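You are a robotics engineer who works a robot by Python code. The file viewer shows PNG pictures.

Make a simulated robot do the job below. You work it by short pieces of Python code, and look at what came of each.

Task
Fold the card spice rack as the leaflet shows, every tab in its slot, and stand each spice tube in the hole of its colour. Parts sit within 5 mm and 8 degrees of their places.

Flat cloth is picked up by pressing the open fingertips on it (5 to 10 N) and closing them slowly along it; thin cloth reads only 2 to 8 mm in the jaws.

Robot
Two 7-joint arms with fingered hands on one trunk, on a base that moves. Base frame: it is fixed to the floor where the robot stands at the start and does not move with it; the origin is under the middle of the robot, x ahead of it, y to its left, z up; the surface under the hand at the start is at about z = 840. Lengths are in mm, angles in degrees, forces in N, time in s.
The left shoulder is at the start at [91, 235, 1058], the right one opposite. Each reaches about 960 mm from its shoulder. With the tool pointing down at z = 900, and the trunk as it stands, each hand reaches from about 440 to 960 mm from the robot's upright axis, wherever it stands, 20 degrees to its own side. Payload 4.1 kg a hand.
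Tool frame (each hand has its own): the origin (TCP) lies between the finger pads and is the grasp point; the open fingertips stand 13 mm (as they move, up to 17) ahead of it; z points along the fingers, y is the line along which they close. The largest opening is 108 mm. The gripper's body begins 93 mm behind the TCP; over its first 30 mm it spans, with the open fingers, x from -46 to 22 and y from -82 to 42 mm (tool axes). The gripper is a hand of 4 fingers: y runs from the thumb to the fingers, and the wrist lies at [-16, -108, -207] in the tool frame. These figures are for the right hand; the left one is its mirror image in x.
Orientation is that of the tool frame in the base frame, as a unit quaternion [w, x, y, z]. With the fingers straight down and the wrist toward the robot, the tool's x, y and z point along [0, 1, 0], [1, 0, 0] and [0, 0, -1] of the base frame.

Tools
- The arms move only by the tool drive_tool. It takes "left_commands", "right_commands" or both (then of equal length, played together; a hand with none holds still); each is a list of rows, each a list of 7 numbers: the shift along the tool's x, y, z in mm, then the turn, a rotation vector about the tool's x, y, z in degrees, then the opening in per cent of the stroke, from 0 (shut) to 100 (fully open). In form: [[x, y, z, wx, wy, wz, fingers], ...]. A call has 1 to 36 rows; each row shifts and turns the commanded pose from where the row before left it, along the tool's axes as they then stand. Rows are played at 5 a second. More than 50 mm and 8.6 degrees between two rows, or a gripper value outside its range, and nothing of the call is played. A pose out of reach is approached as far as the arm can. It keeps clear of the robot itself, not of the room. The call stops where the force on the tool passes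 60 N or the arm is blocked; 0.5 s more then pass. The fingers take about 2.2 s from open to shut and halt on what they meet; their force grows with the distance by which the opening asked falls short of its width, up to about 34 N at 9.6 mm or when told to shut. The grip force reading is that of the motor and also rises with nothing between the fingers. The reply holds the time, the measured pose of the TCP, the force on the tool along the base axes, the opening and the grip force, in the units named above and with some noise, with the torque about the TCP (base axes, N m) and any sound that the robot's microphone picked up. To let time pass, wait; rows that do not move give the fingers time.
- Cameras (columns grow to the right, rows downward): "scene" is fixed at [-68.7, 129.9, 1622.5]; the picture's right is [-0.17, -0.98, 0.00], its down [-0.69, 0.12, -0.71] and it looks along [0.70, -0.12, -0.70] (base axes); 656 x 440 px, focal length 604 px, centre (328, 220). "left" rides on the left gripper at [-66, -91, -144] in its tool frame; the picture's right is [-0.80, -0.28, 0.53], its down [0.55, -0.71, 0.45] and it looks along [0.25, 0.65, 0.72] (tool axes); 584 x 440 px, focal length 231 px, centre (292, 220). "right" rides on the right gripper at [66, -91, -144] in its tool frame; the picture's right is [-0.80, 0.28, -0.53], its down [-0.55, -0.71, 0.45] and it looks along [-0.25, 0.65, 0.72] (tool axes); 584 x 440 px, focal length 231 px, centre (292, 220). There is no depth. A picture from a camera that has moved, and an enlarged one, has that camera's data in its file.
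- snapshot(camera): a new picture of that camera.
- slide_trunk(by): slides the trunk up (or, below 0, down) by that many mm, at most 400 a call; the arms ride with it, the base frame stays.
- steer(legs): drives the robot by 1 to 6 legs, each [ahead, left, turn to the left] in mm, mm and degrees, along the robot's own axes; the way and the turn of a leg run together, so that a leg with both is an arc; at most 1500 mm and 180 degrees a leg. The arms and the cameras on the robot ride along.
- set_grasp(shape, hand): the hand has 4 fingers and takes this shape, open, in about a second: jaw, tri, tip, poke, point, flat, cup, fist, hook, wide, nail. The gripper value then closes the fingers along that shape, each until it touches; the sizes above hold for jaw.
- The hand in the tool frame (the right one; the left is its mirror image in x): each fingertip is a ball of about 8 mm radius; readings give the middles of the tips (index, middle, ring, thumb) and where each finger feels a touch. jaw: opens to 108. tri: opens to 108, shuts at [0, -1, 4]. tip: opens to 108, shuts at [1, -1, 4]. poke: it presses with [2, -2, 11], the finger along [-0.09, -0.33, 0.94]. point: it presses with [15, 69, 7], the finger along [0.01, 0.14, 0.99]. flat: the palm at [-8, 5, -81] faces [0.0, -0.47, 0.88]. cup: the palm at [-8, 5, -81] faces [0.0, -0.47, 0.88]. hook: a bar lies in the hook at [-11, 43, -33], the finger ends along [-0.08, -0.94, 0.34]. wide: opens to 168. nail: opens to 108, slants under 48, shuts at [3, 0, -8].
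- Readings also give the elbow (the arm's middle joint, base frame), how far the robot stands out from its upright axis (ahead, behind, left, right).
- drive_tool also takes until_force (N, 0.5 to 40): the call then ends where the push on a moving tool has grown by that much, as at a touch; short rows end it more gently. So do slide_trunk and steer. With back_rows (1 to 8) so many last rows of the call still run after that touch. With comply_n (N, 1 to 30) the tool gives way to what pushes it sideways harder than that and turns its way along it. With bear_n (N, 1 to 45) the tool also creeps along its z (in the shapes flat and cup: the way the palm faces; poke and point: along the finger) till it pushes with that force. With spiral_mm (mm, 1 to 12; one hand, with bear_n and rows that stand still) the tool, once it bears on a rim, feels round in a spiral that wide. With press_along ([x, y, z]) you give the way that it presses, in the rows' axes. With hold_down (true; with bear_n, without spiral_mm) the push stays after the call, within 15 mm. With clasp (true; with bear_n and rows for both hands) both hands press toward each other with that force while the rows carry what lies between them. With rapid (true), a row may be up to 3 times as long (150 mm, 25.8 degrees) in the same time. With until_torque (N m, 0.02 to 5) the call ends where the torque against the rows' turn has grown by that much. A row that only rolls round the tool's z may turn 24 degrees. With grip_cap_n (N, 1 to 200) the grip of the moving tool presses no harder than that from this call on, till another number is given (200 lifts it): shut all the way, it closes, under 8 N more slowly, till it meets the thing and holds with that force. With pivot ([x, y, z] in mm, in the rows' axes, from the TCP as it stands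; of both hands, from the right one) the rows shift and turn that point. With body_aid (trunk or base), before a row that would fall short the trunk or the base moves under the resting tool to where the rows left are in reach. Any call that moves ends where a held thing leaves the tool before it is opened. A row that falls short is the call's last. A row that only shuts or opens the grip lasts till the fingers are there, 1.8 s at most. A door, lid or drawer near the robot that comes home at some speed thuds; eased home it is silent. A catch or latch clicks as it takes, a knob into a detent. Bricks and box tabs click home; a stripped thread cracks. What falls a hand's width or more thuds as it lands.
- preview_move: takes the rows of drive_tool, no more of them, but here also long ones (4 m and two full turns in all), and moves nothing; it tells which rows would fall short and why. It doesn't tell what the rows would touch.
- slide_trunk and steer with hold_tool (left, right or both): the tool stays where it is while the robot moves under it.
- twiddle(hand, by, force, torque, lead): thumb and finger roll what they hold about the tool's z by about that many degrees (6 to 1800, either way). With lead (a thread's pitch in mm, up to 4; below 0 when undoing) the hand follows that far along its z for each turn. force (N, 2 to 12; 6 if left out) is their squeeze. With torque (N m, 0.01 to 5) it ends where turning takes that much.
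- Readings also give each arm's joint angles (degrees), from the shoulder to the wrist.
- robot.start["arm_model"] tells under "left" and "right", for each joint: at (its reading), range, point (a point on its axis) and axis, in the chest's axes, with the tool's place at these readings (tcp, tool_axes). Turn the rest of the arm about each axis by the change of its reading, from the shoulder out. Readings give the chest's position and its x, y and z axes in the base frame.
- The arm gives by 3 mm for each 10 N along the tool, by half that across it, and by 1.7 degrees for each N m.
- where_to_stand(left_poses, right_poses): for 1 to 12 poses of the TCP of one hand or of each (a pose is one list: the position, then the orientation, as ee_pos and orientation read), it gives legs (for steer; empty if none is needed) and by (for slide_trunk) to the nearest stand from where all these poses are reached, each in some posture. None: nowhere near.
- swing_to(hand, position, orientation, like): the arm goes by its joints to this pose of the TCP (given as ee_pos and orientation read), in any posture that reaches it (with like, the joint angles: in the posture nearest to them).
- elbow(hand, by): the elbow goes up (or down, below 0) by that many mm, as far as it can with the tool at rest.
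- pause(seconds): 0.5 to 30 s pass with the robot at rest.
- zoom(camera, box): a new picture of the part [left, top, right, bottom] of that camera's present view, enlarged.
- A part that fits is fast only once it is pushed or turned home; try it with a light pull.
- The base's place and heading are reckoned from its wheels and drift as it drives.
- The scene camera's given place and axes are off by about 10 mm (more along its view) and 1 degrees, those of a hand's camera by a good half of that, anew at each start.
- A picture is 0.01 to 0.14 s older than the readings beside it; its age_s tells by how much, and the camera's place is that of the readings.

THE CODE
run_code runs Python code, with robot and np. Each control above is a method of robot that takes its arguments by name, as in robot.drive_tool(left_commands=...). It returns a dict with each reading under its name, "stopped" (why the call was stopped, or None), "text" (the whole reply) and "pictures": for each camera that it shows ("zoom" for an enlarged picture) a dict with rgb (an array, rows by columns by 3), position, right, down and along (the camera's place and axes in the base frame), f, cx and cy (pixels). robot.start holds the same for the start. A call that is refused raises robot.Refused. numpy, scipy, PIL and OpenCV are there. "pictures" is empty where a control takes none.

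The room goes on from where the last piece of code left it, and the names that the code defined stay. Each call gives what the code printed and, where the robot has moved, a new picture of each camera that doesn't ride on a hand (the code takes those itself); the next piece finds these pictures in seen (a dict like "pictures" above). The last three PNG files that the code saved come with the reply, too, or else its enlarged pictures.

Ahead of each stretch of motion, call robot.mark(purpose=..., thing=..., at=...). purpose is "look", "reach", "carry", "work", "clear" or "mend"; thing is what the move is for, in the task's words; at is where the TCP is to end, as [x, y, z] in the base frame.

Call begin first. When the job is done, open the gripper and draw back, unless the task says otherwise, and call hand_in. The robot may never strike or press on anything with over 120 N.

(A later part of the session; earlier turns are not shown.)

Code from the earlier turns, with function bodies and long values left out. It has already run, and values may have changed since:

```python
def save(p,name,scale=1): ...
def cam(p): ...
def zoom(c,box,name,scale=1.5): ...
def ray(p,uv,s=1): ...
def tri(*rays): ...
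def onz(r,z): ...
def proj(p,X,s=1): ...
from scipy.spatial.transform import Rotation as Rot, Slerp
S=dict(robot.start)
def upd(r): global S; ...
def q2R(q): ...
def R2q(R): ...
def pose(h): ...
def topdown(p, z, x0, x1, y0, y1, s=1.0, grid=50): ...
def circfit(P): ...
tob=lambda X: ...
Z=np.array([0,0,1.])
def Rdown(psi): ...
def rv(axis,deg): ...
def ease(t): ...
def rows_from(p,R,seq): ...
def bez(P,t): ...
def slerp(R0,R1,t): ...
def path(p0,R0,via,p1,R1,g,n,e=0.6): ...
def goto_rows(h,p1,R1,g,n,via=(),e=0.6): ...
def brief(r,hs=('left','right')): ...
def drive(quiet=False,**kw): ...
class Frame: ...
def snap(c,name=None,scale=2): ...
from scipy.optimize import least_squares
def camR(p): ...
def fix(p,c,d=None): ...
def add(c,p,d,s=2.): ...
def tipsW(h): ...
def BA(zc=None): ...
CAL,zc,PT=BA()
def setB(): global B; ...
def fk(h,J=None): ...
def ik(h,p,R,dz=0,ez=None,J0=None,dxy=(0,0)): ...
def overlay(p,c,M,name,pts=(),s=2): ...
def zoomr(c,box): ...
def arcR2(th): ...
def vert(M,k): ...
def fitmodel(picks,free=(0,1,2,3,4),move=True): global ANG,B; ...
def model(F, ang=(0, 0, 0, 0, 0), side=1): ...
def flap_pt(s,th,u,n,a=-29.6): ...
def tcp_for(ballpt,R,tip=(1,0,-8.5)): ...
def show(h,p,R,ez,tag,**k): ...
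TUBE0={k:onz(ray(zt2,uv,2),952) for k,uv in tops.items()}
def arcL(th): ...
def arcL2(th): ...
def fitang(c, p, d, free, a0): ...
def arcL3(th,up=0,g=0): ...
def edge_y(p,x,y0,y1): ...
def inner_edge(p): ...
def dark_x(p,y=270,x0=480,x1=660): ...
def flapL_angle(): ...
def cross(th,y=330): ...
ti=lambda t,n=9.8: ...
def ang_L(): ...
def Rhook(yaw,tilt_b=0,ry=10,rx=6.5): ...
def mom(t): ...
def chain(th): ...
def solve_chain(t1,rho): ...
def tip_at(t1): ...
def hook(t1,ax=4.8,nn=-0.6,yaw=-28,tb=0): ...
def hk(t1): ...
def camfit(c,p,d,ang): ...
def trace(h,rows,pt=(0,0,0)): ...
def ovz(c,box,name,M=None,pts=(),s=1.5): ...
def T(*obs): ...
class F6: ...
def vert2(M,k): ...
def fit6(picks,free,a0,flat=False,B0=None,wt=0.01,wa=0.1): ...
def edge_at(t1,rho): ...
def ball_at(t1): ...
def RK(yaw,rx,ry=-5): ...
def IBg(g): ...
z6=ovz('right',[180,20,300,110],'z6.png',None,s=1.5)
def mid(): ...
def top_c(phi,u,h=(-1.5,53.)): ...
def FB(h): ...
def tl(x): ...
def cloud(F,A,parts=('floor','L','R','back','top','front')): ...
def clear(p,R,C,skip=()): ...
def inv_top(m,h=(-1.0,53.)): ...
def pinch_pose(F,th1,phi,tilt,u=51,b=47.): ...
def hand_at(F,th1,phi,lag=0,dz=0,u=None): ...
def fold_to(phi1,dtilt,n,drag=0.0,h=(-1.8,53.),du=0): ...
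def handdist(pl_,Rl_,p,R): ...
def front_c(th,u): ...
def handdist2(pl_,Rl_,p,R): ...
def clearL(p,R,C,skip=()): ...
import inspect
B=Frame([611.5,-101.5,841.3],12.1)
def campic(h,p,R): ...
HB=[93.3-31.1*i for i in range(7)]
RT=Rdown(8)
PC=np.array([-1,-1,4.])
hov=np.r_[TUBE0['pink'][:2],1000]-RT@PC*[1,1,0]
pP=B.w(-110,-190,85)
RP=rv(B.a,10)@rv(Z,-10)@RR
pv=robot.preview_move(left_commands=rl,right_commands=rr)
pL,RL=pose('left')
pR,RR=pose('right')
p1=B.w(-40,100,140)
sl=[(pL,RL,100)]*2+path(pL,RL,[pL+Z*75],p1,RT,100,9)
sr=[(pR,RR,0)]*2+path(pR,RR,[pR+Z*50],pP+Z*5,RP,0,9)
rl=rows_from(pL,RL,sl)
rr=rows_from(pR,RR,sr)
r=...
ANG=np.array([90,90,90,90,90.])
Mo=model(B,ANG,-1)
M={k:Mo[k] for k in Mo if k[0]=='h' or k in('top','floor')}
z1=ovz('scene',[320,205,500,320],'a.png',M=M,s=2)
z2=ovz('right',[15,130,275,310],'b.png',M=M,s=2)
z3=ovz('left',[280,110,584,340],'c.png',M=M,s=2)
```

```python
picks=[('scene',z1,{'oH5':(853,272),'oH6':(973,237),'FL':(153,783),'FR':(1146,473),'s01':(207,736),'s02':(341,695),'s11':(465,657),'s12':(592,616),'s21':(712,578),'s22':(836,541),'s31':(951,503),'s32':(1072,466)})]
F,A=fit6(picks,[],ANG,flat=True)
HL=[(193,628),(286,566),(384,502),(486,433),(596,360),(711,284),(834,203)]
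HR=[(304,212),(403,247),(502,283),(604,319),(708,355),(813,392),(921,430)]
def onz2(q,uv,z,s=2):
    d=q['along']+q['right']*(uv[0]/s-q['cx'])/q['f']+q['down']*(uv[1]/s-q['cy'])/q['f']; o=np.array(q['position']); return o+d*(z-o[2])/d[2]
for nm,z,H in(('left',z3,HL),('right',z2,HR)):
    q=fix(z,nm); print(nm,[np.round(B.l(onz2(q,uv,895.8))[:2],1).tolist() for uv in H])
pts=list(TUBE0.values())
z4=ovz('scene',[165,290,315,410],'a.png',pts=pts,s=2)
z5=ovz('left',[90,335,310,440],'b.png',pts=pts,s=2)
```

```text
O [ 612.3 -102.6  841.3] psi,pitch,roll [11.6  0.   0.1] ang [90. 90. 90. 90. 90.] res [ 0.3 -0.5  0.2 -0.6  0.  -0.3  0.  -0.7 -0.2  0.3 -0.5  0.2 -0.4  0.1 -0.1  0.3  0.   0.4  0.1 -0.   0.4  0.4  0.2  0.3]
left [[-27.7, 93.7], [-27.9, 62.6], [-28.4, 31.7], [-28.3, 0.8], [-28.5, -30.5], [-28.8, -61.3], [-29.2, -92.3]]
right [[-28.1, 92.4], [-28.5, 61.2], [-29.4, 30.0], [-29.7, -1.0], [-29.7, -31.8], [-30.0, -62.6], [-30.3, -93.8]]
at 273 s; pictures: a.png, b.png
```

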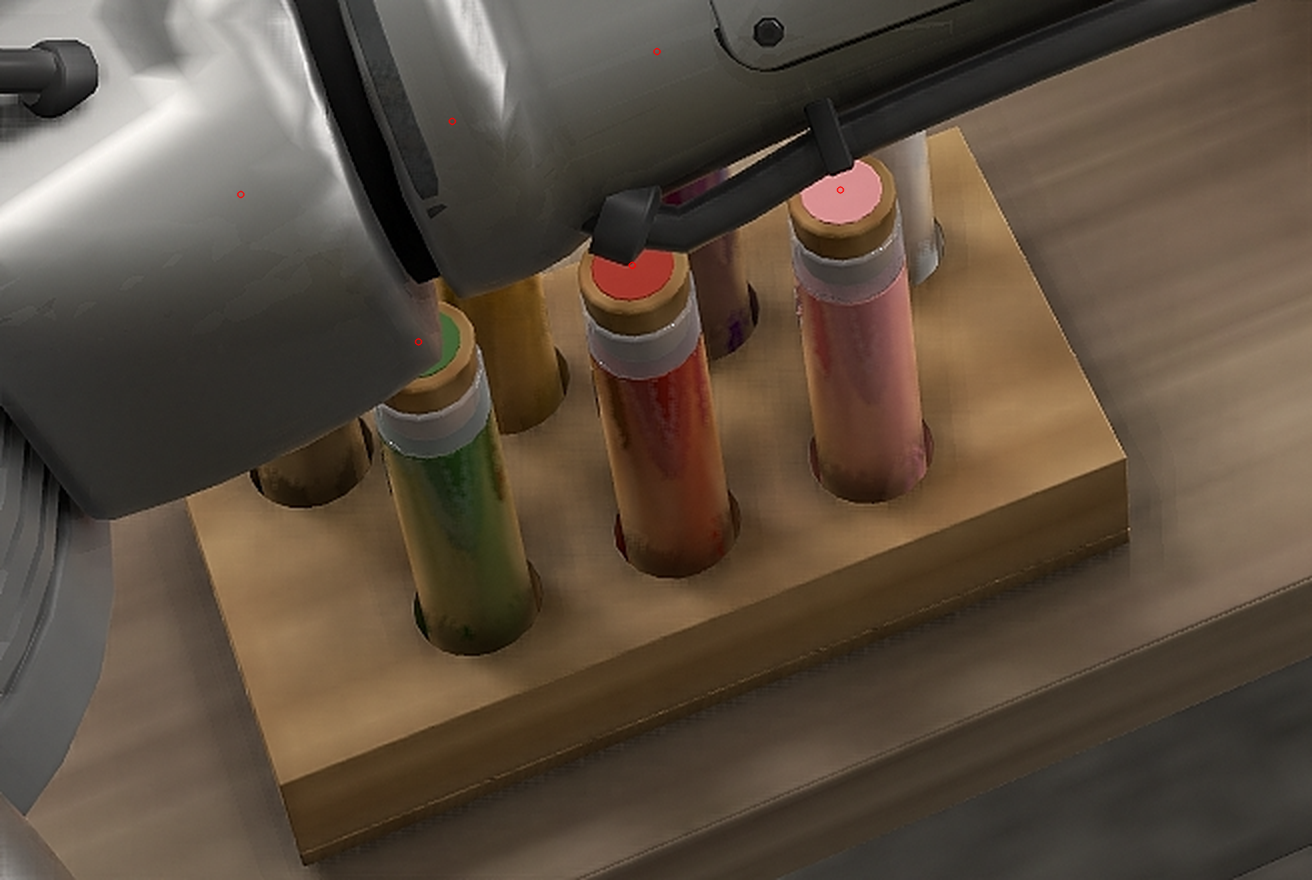

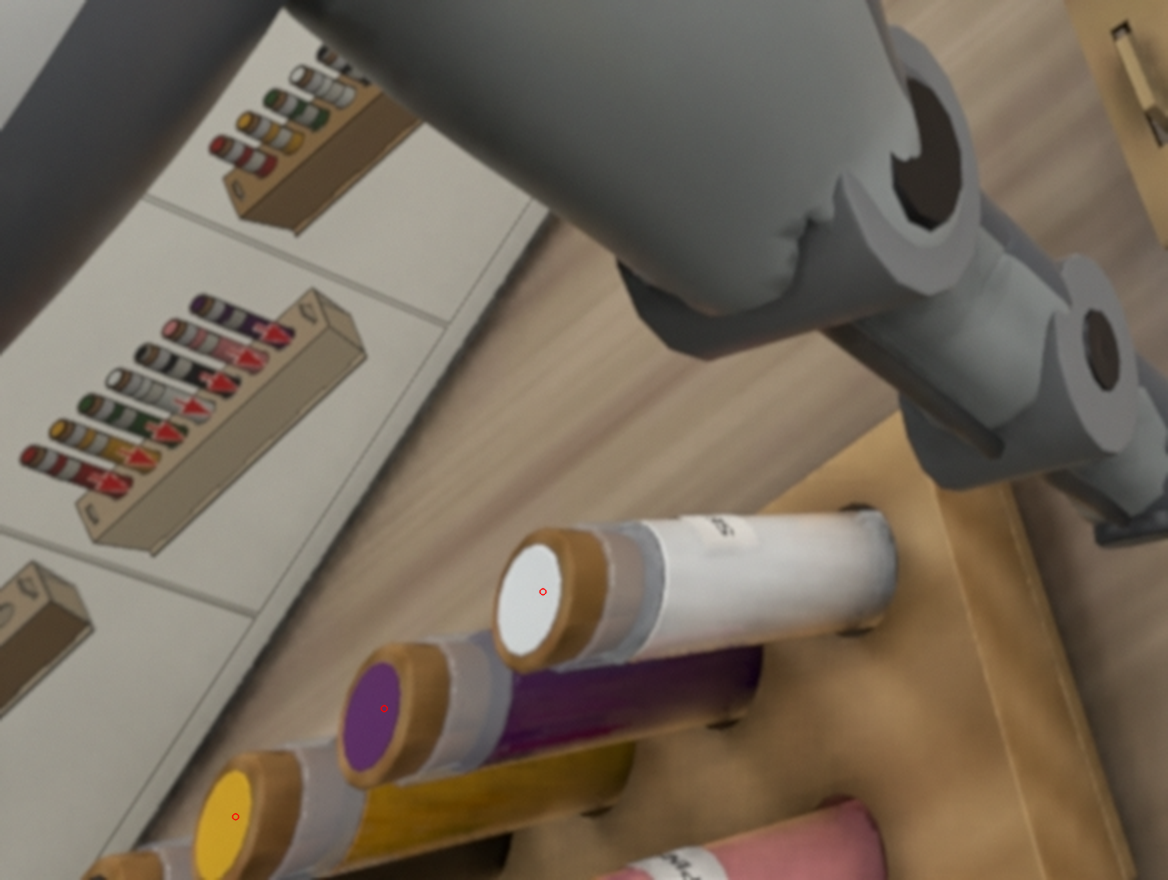

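```python
B=Frame([612.5,-102.3,841.3],11.6)
def tcp_at(P,R=None): R=RT if R is None else R; return np.array(P,float)-R@PC
pL,RL=pose('left')
hov=tcp_at(np.r_[TUBE0['pink'][:2],976])
rl=rows_from(pL,RL,path(pL,RL,[(pL+hov)/2+Z*30,hov+Z*28],hov,RT,35,9))
print(trace('left',rl)[:,2]+841.3)
robot.mark(purpose='reach',thing='pink spice tube',at=list(map(float,tcp_at(np.r_[TUBE0['pink'][:2],940]))))
r=drive(left_commands=rl); print(S['left_elbow'],tipsW('left'))
tw=tipsW('left'); pl=snap('left')
z5=ovz('left',[150,170,450,400],'b.png',pts=list(TUBE0.values())+[tw[0],tw[3]],s=2)
Mo=model(B,ANG,-1); M={k:Mo[k] for k in Mo if k[0]=='h'}
z4=ovz('scene',[305,205,500,320],'a.png',M=M,s=2)
```

```text
[ 986.7  993.3  998.9 1002.  1001.5  997.8  991.7  985.1  980. ]
t 275.6 stopped: None
  left [444.3, 129.0, 982.2] [-0.003, 0.657, 0.754, -0.001] F [0.4, 0.4, 0.6] T [0.0, 0.02, -0.01] w 37.0 g 0.0 tips [[-0.3, 26.3, 4.1], [9.8, -3.7, -51.2], [26.4, -8.0, -58.9], [2.2, -27.2, 3.3]] J [75.3, 65.0, -52.4, 131.3, 65.4, -98.0, 85.1]
  > left joints allow a turn about the tool's z of [240.0, -130.0]
[215.0, 436.7, 1092.1] [array([470.4, 132.3, 978. ]), array([ 439.6,  138.1, 1033.5]), array([ 433.1,  153.9, 1041.2]), array([417. , 127.5, 979.1])]
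at 276 s; pictures: scene, b.png, a.png
```

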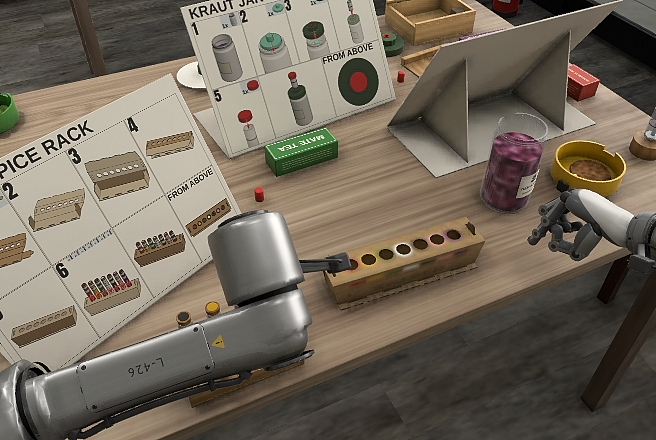

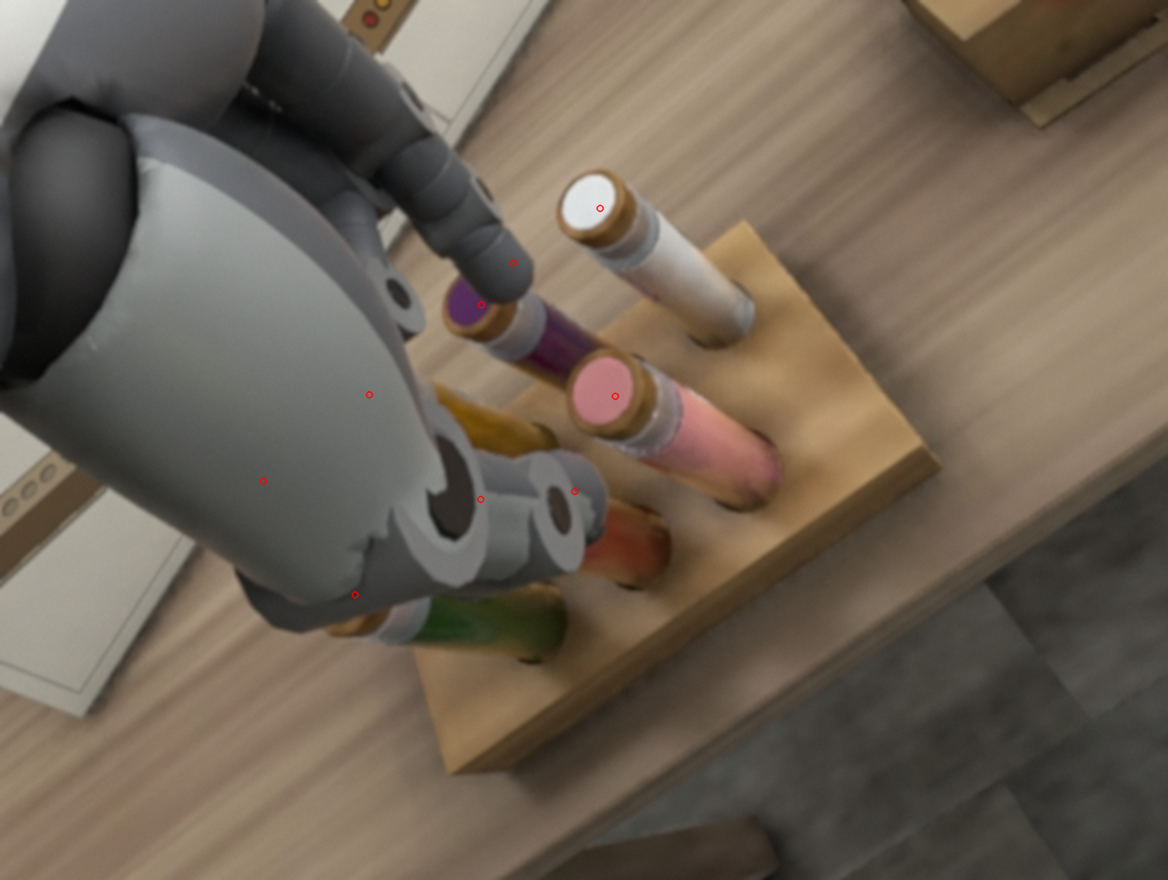

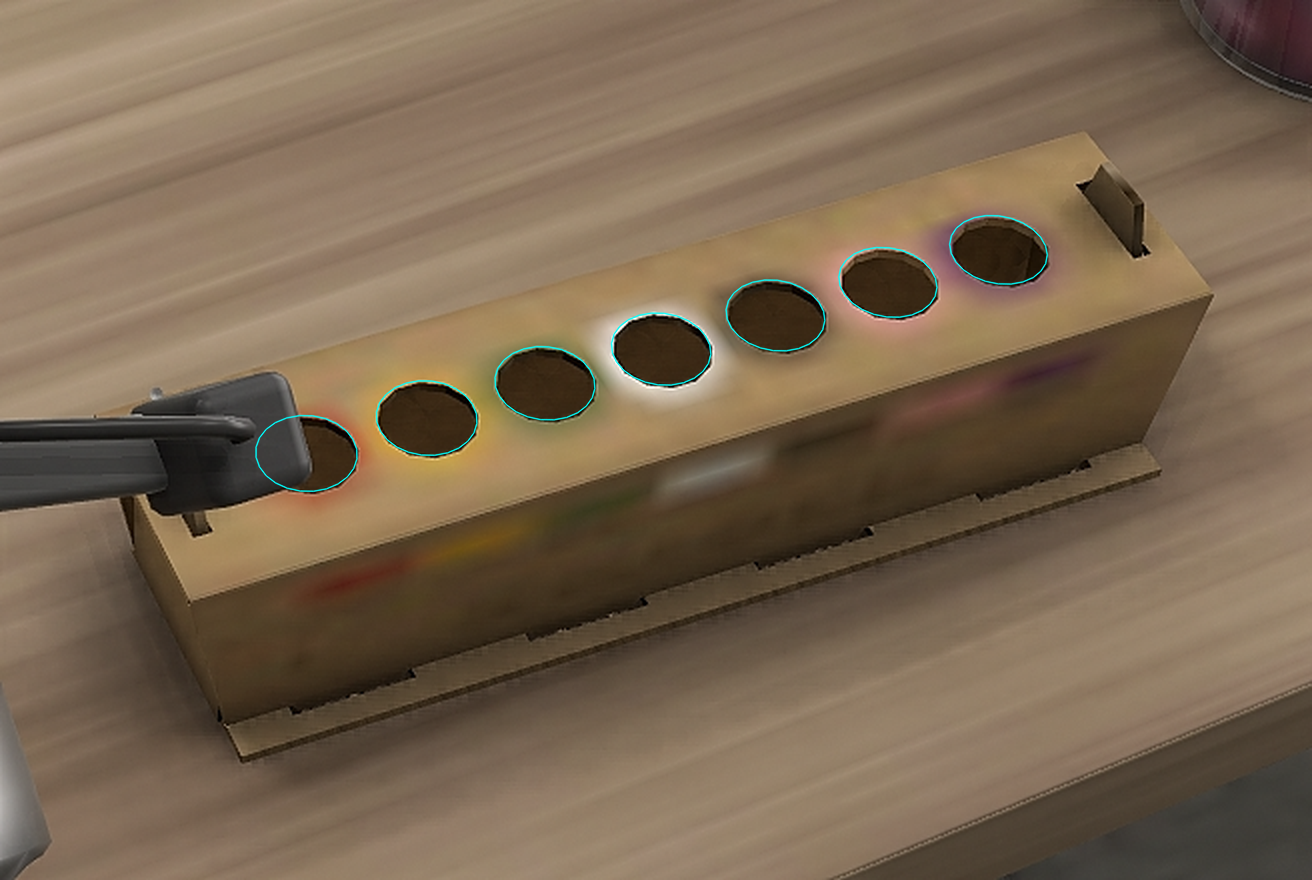

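```python
def pavg(h,n=10):
    P=[];Q=[];Tp=[]
    for i in range(n):
        r=upd(robot.snapshot(camera=h)); P.append(r[h+'_ee_pos']); Q.append(q2R(r[h+'_orientation'])); Tp.append(r[h+'_fingertips'])
    pavg.sd=np.std(P,0); pavg.tips=np.mean(Tp,0)
    return np.mean(P,0),Rot.from_matrix(np.array(Q)).mean().as_matrix()
t0=S['time_s']; pa,Ra=pavg('left'); print(pa,pavg.sd,pavg.tips,S['time_s']-t0, hov, np.degrees(Rot.from_matrix(RT.T@Ra).as_rotvec()))
print(CAL); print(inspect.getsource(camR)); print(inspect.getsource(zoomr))
z6=ovz('left',[255,205,335,325],'b.png',s=2)
print(z6['rgb'].shape,z6['f'],z6['cx'],z6['cy'])
```

```text
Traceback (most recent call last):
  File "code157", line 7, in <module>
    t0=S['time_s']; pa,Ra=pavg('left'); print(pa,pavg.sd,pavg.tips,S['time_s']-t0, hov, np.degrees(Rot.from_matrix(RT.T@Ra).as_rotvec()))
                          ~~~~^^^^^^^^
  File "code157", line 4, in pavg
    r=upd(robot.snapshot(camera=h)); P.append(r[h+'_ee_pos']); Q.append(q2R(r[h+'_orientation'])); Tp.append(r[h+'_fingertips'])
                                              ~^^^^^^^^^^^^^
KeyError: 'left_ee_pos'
at 276 s; pictures: none, as the robot has not moved
```

```python
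print(CAL)
Ps=[robot.snapshot(camera='left')['pictures']['left'] for i in range(6)]
for q in Ps: print(q['position'],q['right'],q['along'])
print(z5['position'],z5['right'],z5['along'])
print(campic('left',*pose('left')))
z6=ovz('left',[255,205,335,325],'b.png',s=2)
print(z6['rgb'].shape,z6['f'],z6['cx'],z6['cy'])
```

```text
{'scene': array([-2.5, -0.3, 11.4,  0.5,  0.1, -0.3]), 'left': array([ 3.5,  2.6,  3.5, -0.5,  0.5, -0.4]), 'right': array([ 1.3,  4.6, -3.7,  0.3,  0.3,  0.2])}
[ 364.7   53.3 1128.8] [-0.2 -0.8 -0.5] [ 0.6  0.3 -0.7]
[ 364.7   53.3 1128.8] [-0.2 -0.8 -0.5] [ 0.6  0.3 -0.7]
[ 364.7   53.3 1128.8] [-0.2 -0.8 -0.5] [ 0.6  0.3 -0.7]
[ 364.7   53.3 1128.8] [-0.2 -0.8 -0.5] [ 0.6  0.3 -0.7]
[ 364.7   53.3 1128.8] [-0.2 -0.8 -0.5] [ 0.6  0.3 -0.7]
[ 364.7   53.3 1128.8] [-0.2 -0.8 -0.5] [ 0.6  0.3 -0.7]
[ 364.7   53.3 1128.8] [-0.2 -0.8 -0.5] [ 0.6  0.3 -0.7]
{'position': array([ 364. ,   50.8, 1126.5]), 'right': array([-0.2, -0.8, -0.5]), 'down': array([-0.8,  0.4, -0.4]), 'along': array([ 0.6,  0.3, -0.7]), 'f': 231, 'cx': 292, 'cy': 220}
(440, 584, 3) 846.0 281.0 55.0
at 276 s; pictures: b.png
```

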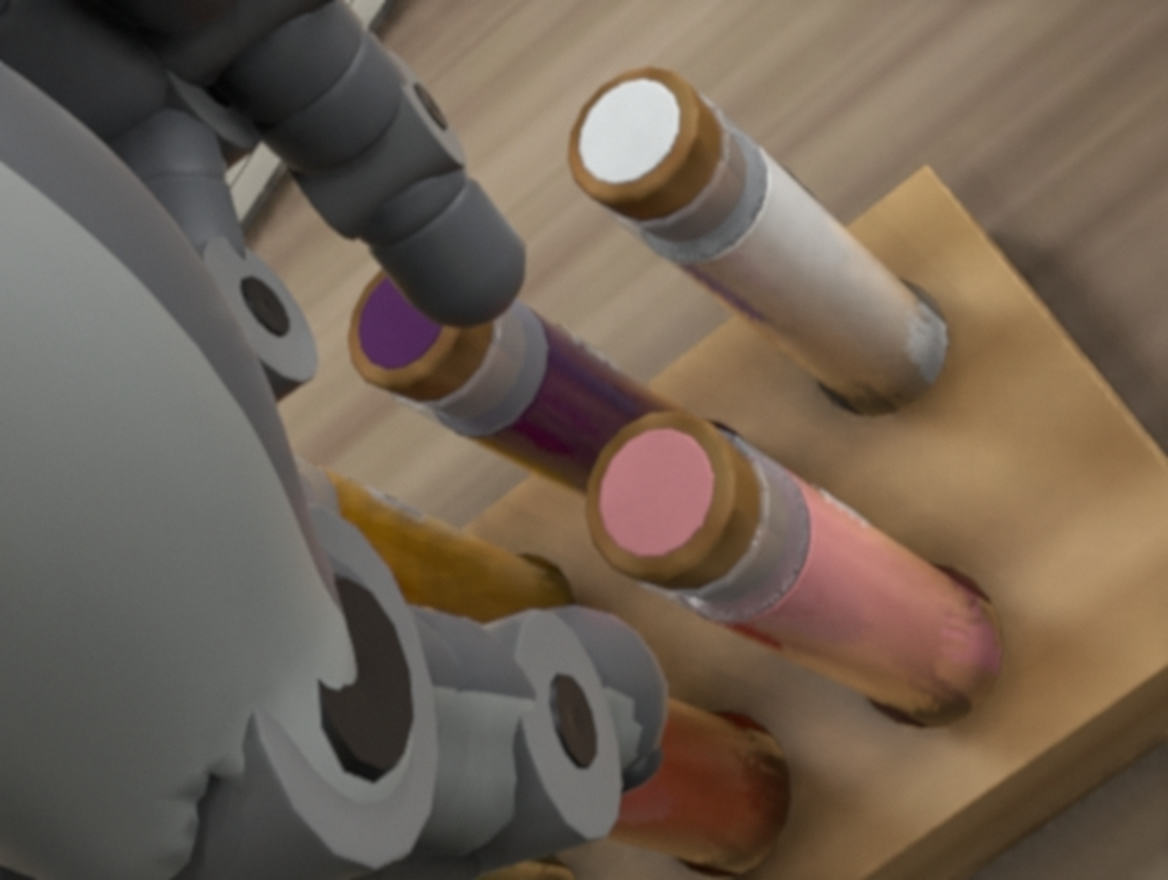

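```python
np.set_printoptions(precision=2,suppress=True)
RA=q2R([-0.001, 0.658, 0.753, 0.0]); 
print(RA.T@(np.array(z3['position'])-np.array([550.9,-13.7,981.4])), RA.T@(np.array(z3['position'])-np.array([551.1,-13.5,981.2])))
p,R=pose('left'); print(R.T@(np.array(z6['position'])-p), hov, np.array(z6['position'])-np.array(z3['position']), hov-np.array([550.9,-13.7,981.4]))
print(R.T@camR(z6)); print(RA.T@camR(z3))
for i in range(3):
    r=robot.preview_move(left_commands=[[0,0,0,0,0,0,35]]); print({k:v for k,v in r.items() if k not in('pictures',)})
```

```text
[ -64.14  -91.34 -145.98] [ -64.31  -91.57 -146.18]
[ -63.62  -90.01 -146.32] [444.54 128.06 980.  ] [-104.5  143.     1.4] [-106.36  141.76   -1.4 ]
[[-0.8   0.55  0.25]
 [-0.28 -0.71  0.65]
 [ 0.53  0.45  0.72]]
[[-0.8   0.55  0.25]
 [-0.28 -0.71  0.65]
 [ 0.53  0.45  0.72]]
{'stopped': None, 'text': 'every row is in reach\nleft fingertips at the last pose, as now bent (base frame): [[471.0, 132.0, 978.0], [440.0, 137.0, 1033.0], [433.0, 154.0, 1041.0], [418.0, 127.0, 979.0]]', 'every row is in reach': '', 'left fingertips at the last pose, as now bent (base frame)': [[471.0, 132.0, 978.0], [440.0, 137.0, 1033.0], [433.0, 154.0, 1041.0], [418.0, 127.0, 979.0]]}
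{'stopped': None, 'text': 'every row is in reach\nleft fingertips at the last pose, as now bent (base frame): [[471.0, 132.0, 978.0], [440.0, 137.0, 1033.0], [433.0, 154.0, 1041.0], [418.0, 127.0, 979.0]]', 'every row is in reach': '', 'left fingertips at the last pose, as now bent (base frame)': [[471.0, 132.0, 978.0], [440.0, 137.0, 1033.0], [433.0, 154.0, 1041.0], [418.0, 127.0, 979.0]]}
{'stopped': None, 'text': 'every row is in reach\nleft fingertips at the last pose, as now bent (base frame): [[471.0, 132.0, 978.0], [440.0, 137.0, 1033.0], [433.0, 154.0, 1041.0], [418.0, 127.0, 979.0]]', 'every row is in reach': '', 'left fingertips at the last pose, as now bent (base frame)': [[471.0, 132.0, 978.0], [440.0, 137.0, 1033.0], [433.0, 154.0, 1041.0], [418.0, 127.0, 979.0]]}
at 276 s; pictures: scene
```

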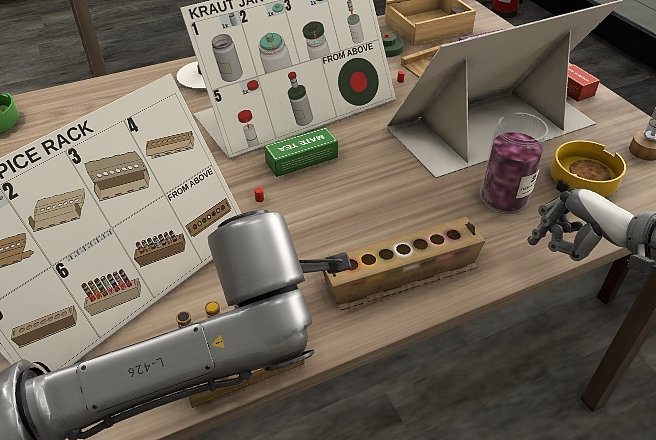

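```python
OFFL=np.array([-64.0,-90.9,-146.2]); RCL=Rot.from_matrix(np.array([R.T@camR(z6),RA.T@camR(z3)])).mean().as_matrix()
def pose_of(pic):
    U,_,V=np.linalg.svd(camR(pic)@RCL.T); Rr_=U@V; return np.array(pic['position'])-Rr_@OFFL,Rr_
def ptrue(): return pose_of(robot.snapshot(camera='left')['pictures']['left'])
zA=dict(z3); zA.update(f=231*584/220,cx=(292-90)*584/220,cy=(220-(440-220*440/584))*584/220)
print(proj(fix(zA,'left'),TUBE0['white'],2))
pB_,RB_=pose_of(z6); print(pB_)
OBL=[(z3,('H',i),uv,1) for i,uv in enumerate(HL)]+[(zA,('T','white'),(529,600),1),(zA,('T','purple'),(372,717),1),(zA,('T','yellow'),(223,825),1),
 (z6,('T','white'),(630,131),1),(z6,('T','pink'),(656,492),1),(z6,('T','purple'),(399,322),.5),
 (z6,('X',pB_+RB_@[-0.3,26.3,4.1]),(466,267),.7),(z6,('X',pB_+RB_@[2.2,-27.2,3.3]),(593,685),.3)]
def calL(OBL):
    def res(x):
        o=[]
        for pic,(k,v),uv,w in OBL:
            X=B.w(-29.9,HB[v],54.5)+x[9:12] if k=='H' else TUBE0[v]+x[6:9] if k=='T' else v
            q=fix(pic,'left',x[:6]); o+=list(w*(proj(q,X,2)-uv)*((X-q['position'])@q['along'])/q['f']/2)
        return np.r_[o,(x[:6]-CAL['left'])*[.15,.15,.15,.8,.8,.8],x[6:]*[.3,.3,.2,.3,.3,.5]]
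    s=least_squares(res,np.r_[CAL['left'],np.zeros(6)]); print(s.x,s.fun[:-12]); return s.x
x=calL(OBL)
```

```text
[542.46 592.85]
[445.26 129.26 982.26]
[ 4.41 -0.73  3.18 -0.82  0.72  0.08  1.37 -1.13  3.59  0.71 -0.74 -0.4 ] [ 0.24  0.41  0.06  0.4  -0.09  0.03  0.15  0.03 -0.15  0.02 -0.08 -0.3  -0.23 -0.55 -0.05 -0.52 -0.29 -0.25 -0.16  0.08 -0.04  0.37  0.45  0.54  0.22 -0.02  0.23 -0.61
 -0.2   0.38]
at 276 s; pictures: none, as the robot has not moved
```

```python
CAL['left']=x[:6].copy(); TUBE={k:v+np.array([1.5,-1.0,3.2]) for k,v in TUBE0.items()}
PC=np.array([0,-0.5,3.7])
def go(p1,R1,g,n,via=(),e=0.6):
    p,R=ptrue(); return rows_from(p,R,path(p,R,via,p1,R1,g,n,e))
tg=tcp_at(TUBE['pink']-Z*14)
r=drive(left_commands=go(tg,RT,35,4)); p,R=ptrue(); print(tg,p,np.degrees(Rot.from_matrix(RT.T@R).as_rotvec()))
tp=[p+R@np.array(S['left_fingertips'][i]) for i in (0,3)]
z7=ovz('left',[240,195,340,315],'b.png',pts=list(TUBE.values())+tp,s=2)
```

```text
t 276.8 stopped: None
  left [445.2, 126.8, 944.3] [0.0, 0.653, 0.757, 0.001] F [0.3, 0.0, 0.4] T [-0.02, -0.01, -0.01] w 38.1 g 0.1 tips [[-0.3, 26.3, 4.1], [9.8, -3.7, -51.2], [26.4, -8.0, -58.9], [2.2, -27.2, 3.3]] J [71.5, 63.9, -54.9, 133.0, 59.6, -96.9, 87.4]
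  > left joints allow a turn about the tool's z of [250.0, -90.0]
[445.69 126.   944.9 ] [444.98 126.36 944.35] [-0.06  0.05 -0.27]
at 277 s; pictures: scene, b.png
```

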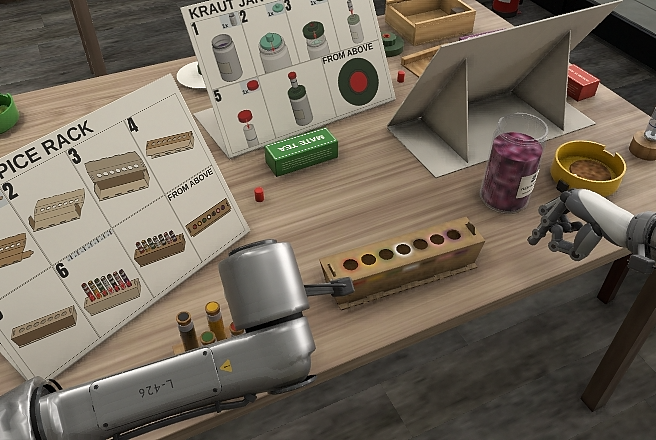

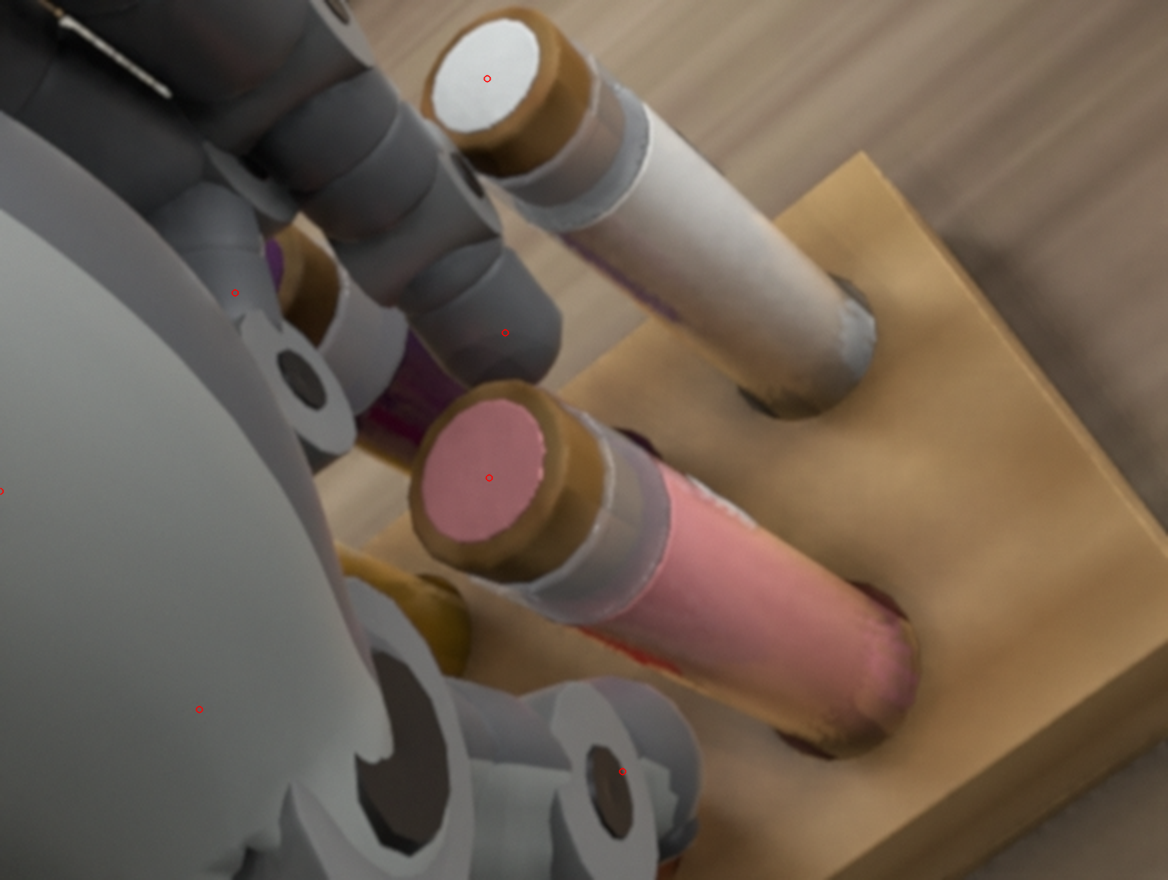

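```python
r=drive(left_commands=[[0,0,0,0,0,0,0]],grip_cap_n=8)
p,R=ptrue(); print(p)
tp=[p+R@np.array(S['left_fingertips'][i]) for i in (0,3)]
z8=ovz('left',[240,195,340,315],'b.png',pts=list(TUBE.values())+tp,s=2)
```

```text
t 278.7 stopped: None
  left [445.2, 126.8, 944.5] [0.0, 0.652, 0.758, 0.001] F [0.3, 0.4, 0.4] T [0.03, 0.01, 0.0] w 17.4 g 8.2 tips [[-0.9, 14.2, 4.3], [8.6, -4.8, -56.9], [26.6, -8.3, -66.5], [1.0, -17.7, 3.0]] J [71.6, 63.9, -54.9, 133.0, 59.7, -96.9, 87.4]
  > left_mean force [0.17, 0.05, 0.25]
  > left_touch [[-0.7, 9.1, 4.0], None, None, [1.2, -12.8, 2.9]]
  > right_mean force [0.07, 0.03, -0.06]
  > left joints allow a turn about the tool's z of [250.0, -90.0]
[444.97 126.34 944.54]
at 279 s; pictures: scene, b.png
```

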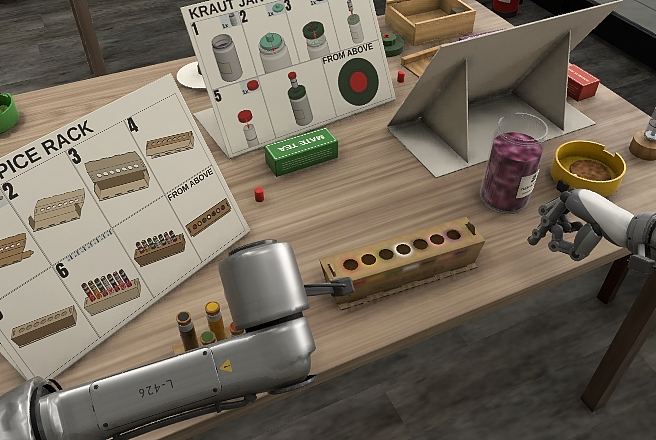

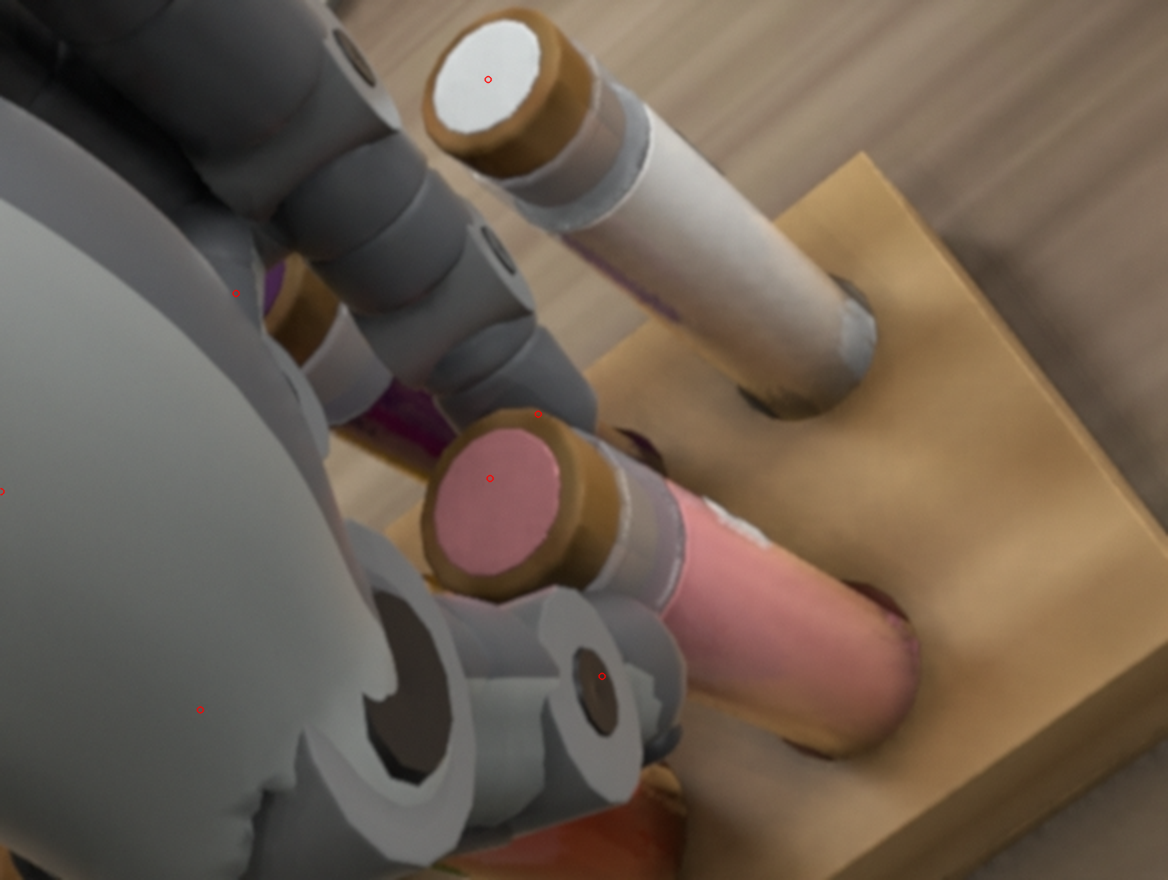

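```python
def smooth_path(pts,rad,vmax=42,acc=14,v0=0):
    # polyline with rounded corners, resampled with a trapezoid speed profile (mm per row)
    pts=[np.array(p,float) for p in pts]; D=[pts[0]]
    for i in range(1,len(pts)-1):
        a,b,c=pts[i-1:i+2]; ri=rad[i-1]; ra,rb=(ri if np.ndim(ri) else (ri,ri))
        s=b+(a-b)/np.linalg.norm(a-b)*ra; e=b+(c-b)/np.linalg.norm(c-b)*rb
        D+=[bez([s,b,e],t) for t in np.linspace(0,1,20)]
    D.append(pts[-1]); D=np.array(D); s=np.r_[0,np.cumsum(np.linalg.norm(np.diff(D,axis=0),axis=1))]; L=s[-1]
    n=2
    while True:
        k=np.arange(n); v=np.minimum(np.minimum((k+.6)*acc,(n-k-.4)*acc),vmax)
        if v.sum()>=L: break
        n+=1
    ss=np.cumsum(v)/v.sum()*L
    return [np.array([np.interp(t,s,D[:,j]) for j in range(3)]) for t in ss],ss/L
def upright(u,R0=None):
    R0=RT if R0 is None else R0; u=np.array(u,float)/np.linalg.norm(u); ax=np.cross(u,[0,0,1.]); n=np.linalg.norm(ax)
    return R0@Rot.from_rotvec(ax/n*np.arcsin(n)).as_matrix() if n>1e-9 else R0
HN=dict(zip(['red','yellow','green','white','black','pink','purple'],HB))
def hole(nm,z=54.5): return B.w(-29.9,HN[nm],z)
p,R=ptrue(); bot=np.array([0,2.2,101.]); R1=upright(bot-[0,-1.75,3.7]); p1=hole('pink',63)-R1@bot
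P,f=smooth_path([p,p+Z*78,np.r_[p1[:2],p[2]+78],p1],[(48,60),(40,16)])
seq=[(q,slerp(R,R1,np.clip((t-.15)/.7,0,1)),0) for q,t in zip(P,f)]
for q,Rq,_ in seq: print(B.l(q+Rq@bot), round(np.linalg.norm((q+Rq@bot)[:2]-TUBE['white'][:2])))
rl=rows_from(p,R,seq)
robot.mark(purpose='carry',thing='pink spice tube',at=list(map(float,p1-Z*61)))
r=drive(left_commands=rl); p,R=ptrue(); print(p-p1,S['left_elbow'])
def look(nm,bot,w=(46,44)):
    p,R=ptrue(); out=[]
    for c,name,hw in(('left','a.png',w[0]),('right','b.png',w[1])):
        q=fix(robot.snapshot(camera=c)['pictures'][c],c); uv=proj(q,hole(nm,66 if c=='right' else 70),1)
        out.append(ovz(c,[uv[0]-hw,uv[1]-hw*.75,uv[0]+hw,uv[1]+hw*.75],name,pts=[p+R@bot,hole(nm)],s=2))
    return out
zl,zr=look('pink',bot); pl=snap('left','c.png')
```

```text
[-115.83  257.59   10.05] 47
[-115.83  257.59   30.9 ] 47
[-113.31  248.5    62.68] 42
[-104.58  215.44   79.18] 41
[-94.58 177.9   80.22] 66
[-84.58 140.31  80.21] 100
[-74.57 102.72  80.21] 137
[-64.56  65.13  80.21] 175
[-54.56  27.54  80.22] 213
[-44.55 -10.05  80.23] 251
[-35.43 -42.58  78.9 ] 285
[-30.42 -60.37  70.43] 303
[-29.9 -62.2  63. ] 305
t 281.9 stopped: None
  left [599.0, -169.3, 1006.4] [-0.011, 0.656, 0.755, -0.013] F [0.1, 0.4, 0.0] T [-0.03, 0.03, 0.0] w 17.5 g 8.1 tips [[-0.9, 14.2, 4.3], [9.0, -3.6, -62.7], [27.1, -6.4, -70.4], [-0.3, -17.8, 2.6]] J [100.4, 18.3, -68.6, 70.8, 63.6, -90.9, 79.1]
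  > left_touch [[-0.6, 9.1, 3.9], None, None, [0.3, -11.8, 2.7]]
  > left joints allow a turn about the tool's z of [90.0, -40.0]
[-0.77 -0.39  0.53] [318.8, 117.8, 1137.2]
at 282 s; pictures: scene, a.png, b.png, c.png
```

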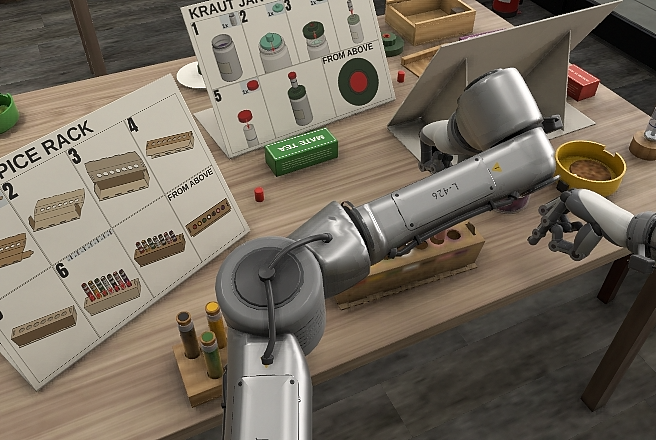

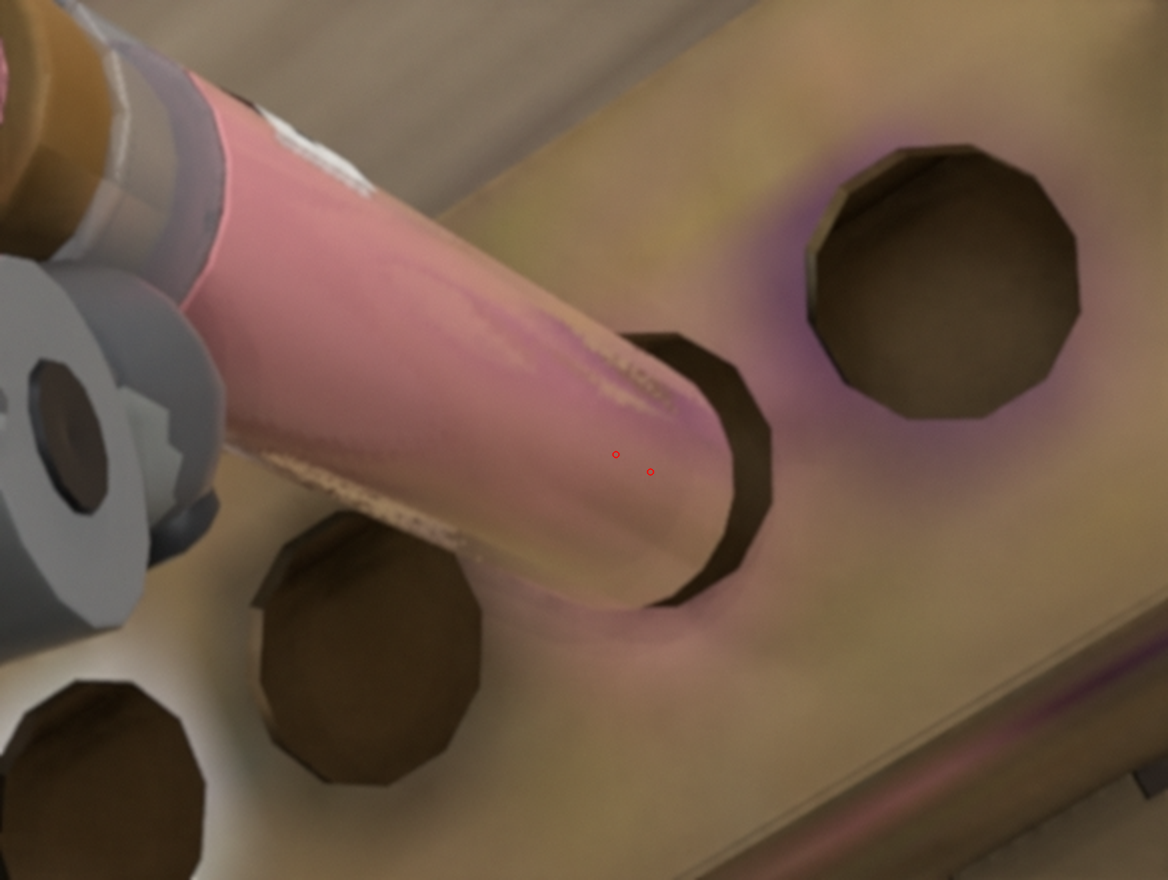

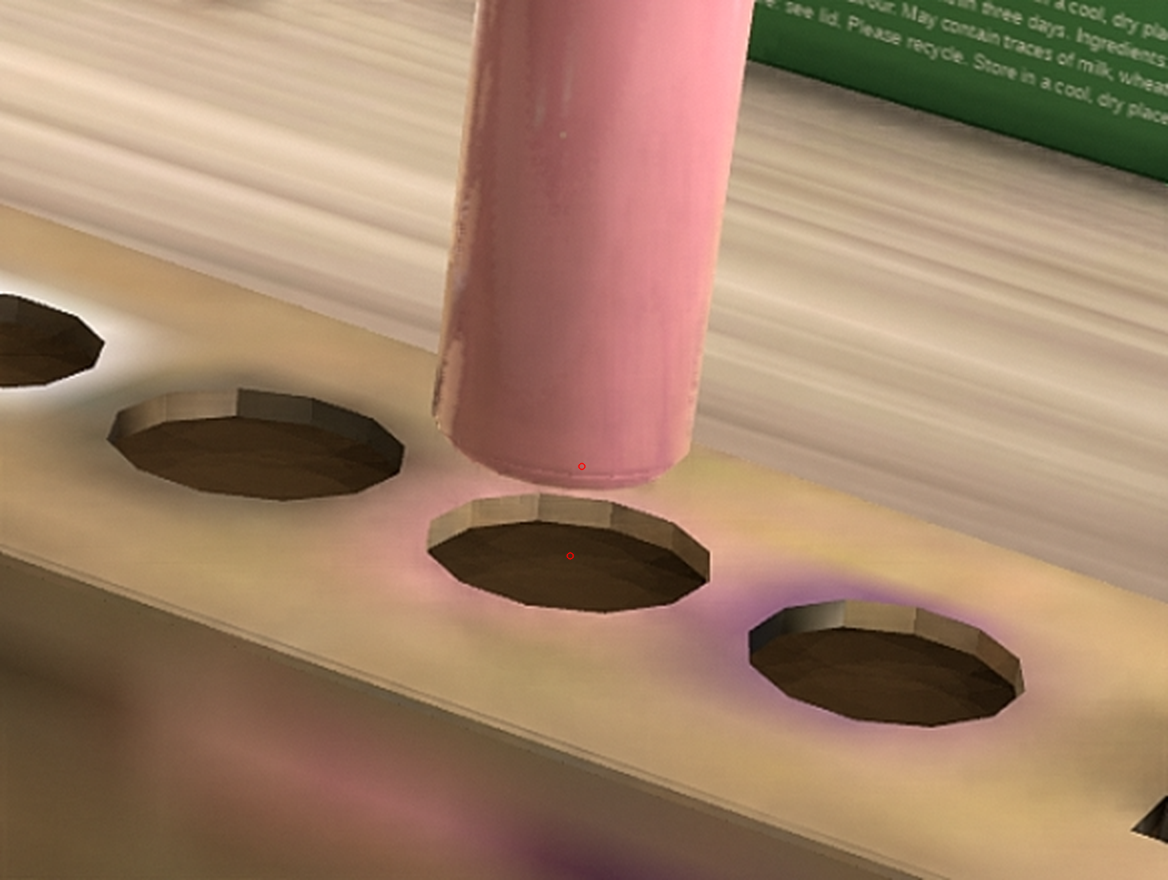

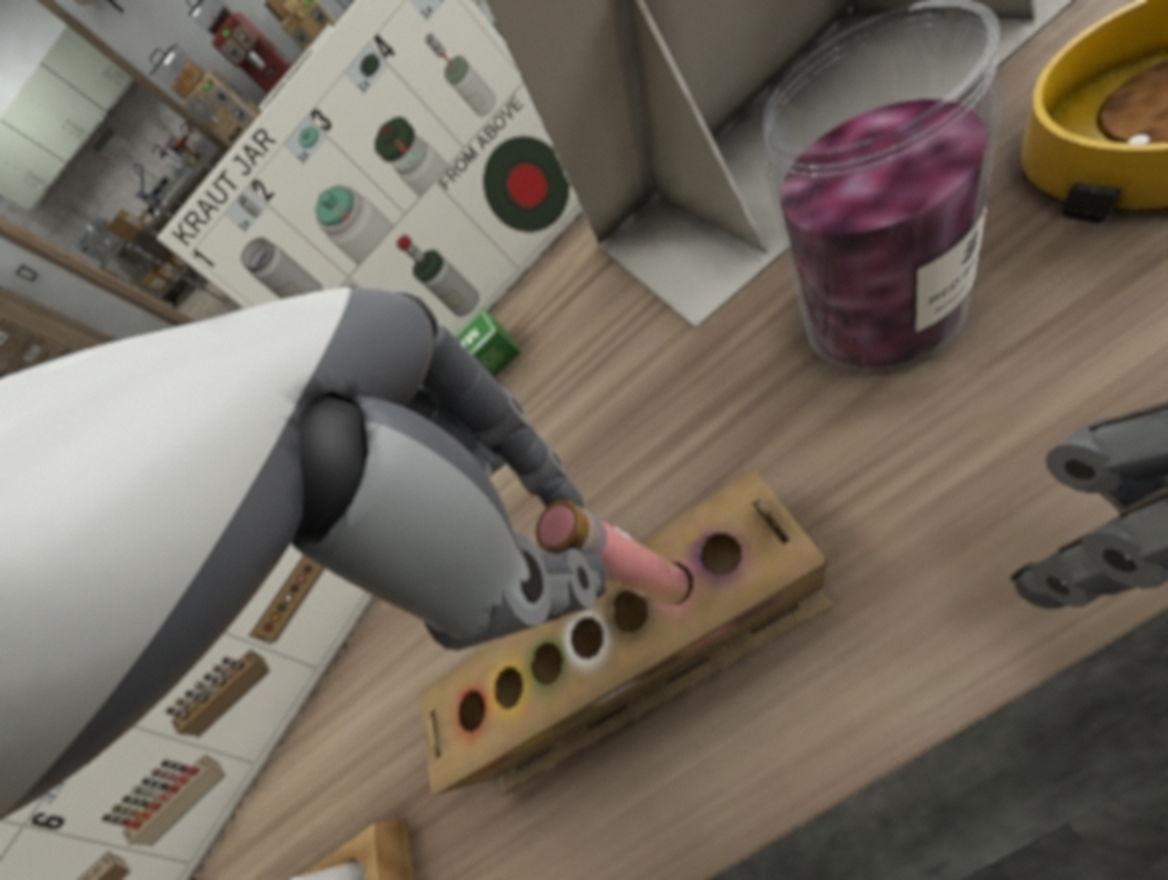

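```python
def fixto(pic,c,pairs):
    # shift the principal point so that the given hole centres match
    q=fix(pic,c); d=np.mean([np.array(uv)-proj(q,X,2) for X,uv in pairs],0); print(c,'px shift',d,[np.round(np.array(uv)-proj(q,X,2)-d) for X,uv in pairs]); q['cx']=q['cx']+d[0]/2; q['cy']=q['cy']+d[1]/2; return q
def fittube(nm,views,r0=None):
    def un(x): return hole(nm,x[2])+x[0]*B.a+x[1]*B.b, (Z+x[3]*B.a+x[4]*B.b)/np.linalg.norm([1,x[3],x[4]]), x[5]
    def res(x):
        c,u,r_=un(x); o=[]
        for q,side,rim in views:
            for uv in side:
                o_,d=ray(q,uv,2); n=np.cross(d,u); o.append(abs((c-o_)@n)/np.linalg.norm(n)-r_)
            for uv in rim:
                o_,d=ray(q,uv,2); X=o_+d*((c-o_)@u)/(d@u); o.append((np.linalg.norm(X-c)-r_)*(0.4+0.6*abs(d@u)))
        return np.r_[o,(x[5]-(r0 or 10.5))*(3 if r0 else .01)]
    s=least_squares(res,[0,0,64,0,0,10.5]); x=s.x
    print('foot da,db,z',x[:3],'lean a,b deg',np.degrees(x[3:5]),'r',x[5],'res',s.fun); return un(x)
ql=fixto(zl,'left',[(hole('purple'),(944,282)),(hole('black'),(367,648)),(hole('pink'),(648,469))])
qr=fixto(zr,'right',[(hole('pink'),(569,553)),(hole('black'),(256,445)),(hole('purple'),(887,663))])
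c,u,r_=fittube('pink',[(ql,[(190,70),(435,215),(620,333),(224,447),(480,566)],[(699,392),(719,420),(733,465),(731,515),(717,553),(691,585),(654,604),(612,609)]),
 (qr,[(476,0),(455,210),(434,400),(755,0),(722,230),(694,440)],[(445,440),(480,462),(520,473),(560,478),(620,480),(660,473),(688,457)])])
p,R=ptrue(); print('foot in tool',R.T@(c-p),'axis in tool',R.T@u, 'axis at pinch',R.T@(c+u*95-p))
print('hole corners',[round(np.linalg.norm(onz(ray(ql,uv,2),895.8)-hole('pink')),1) for uv in [(677,332),(735,367),(771,428),(772,503),(737,570),(673,605)]])
```

```text
left px shift [-2.36 -2.58] [array([0., 1.]), array([ 0., -1.]), array([-0., -0.])]
right px shift [-1.42 -2.88] [array([ 0., -0.]), array([-0.,  2.]), array([ 0., -2.])]
foot da,db,z [-3.86 -0.22 67.6 ] lean a,b deg [2.14 0.07] r 10.516810141380821 res [-0.04  0.39  0.22 -0.2   0.25 -0.15 -0.13 -0.09  0.02  0.14  0.17 -0.05 -0.21  0.2  -0.09 -0.21 -0.28 -0.11  0.22 -0.02  0.31  0.18 -0.13 -0.2  -0.23 -0.01  0.  ]
foot in tool [-0.19 -1.54 97.05] axis in tool [ 0.  0. -1.] axis at pinch [ 0.16 -1.31  2.05]
hole corners [np.float64(12.3), np.float64(11.9), np.float64(11.8), np.float64(11.6), np.float64(11.6), np.float64(11.6)]
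at 282 s; pictures: none, as the robot has not moved
```

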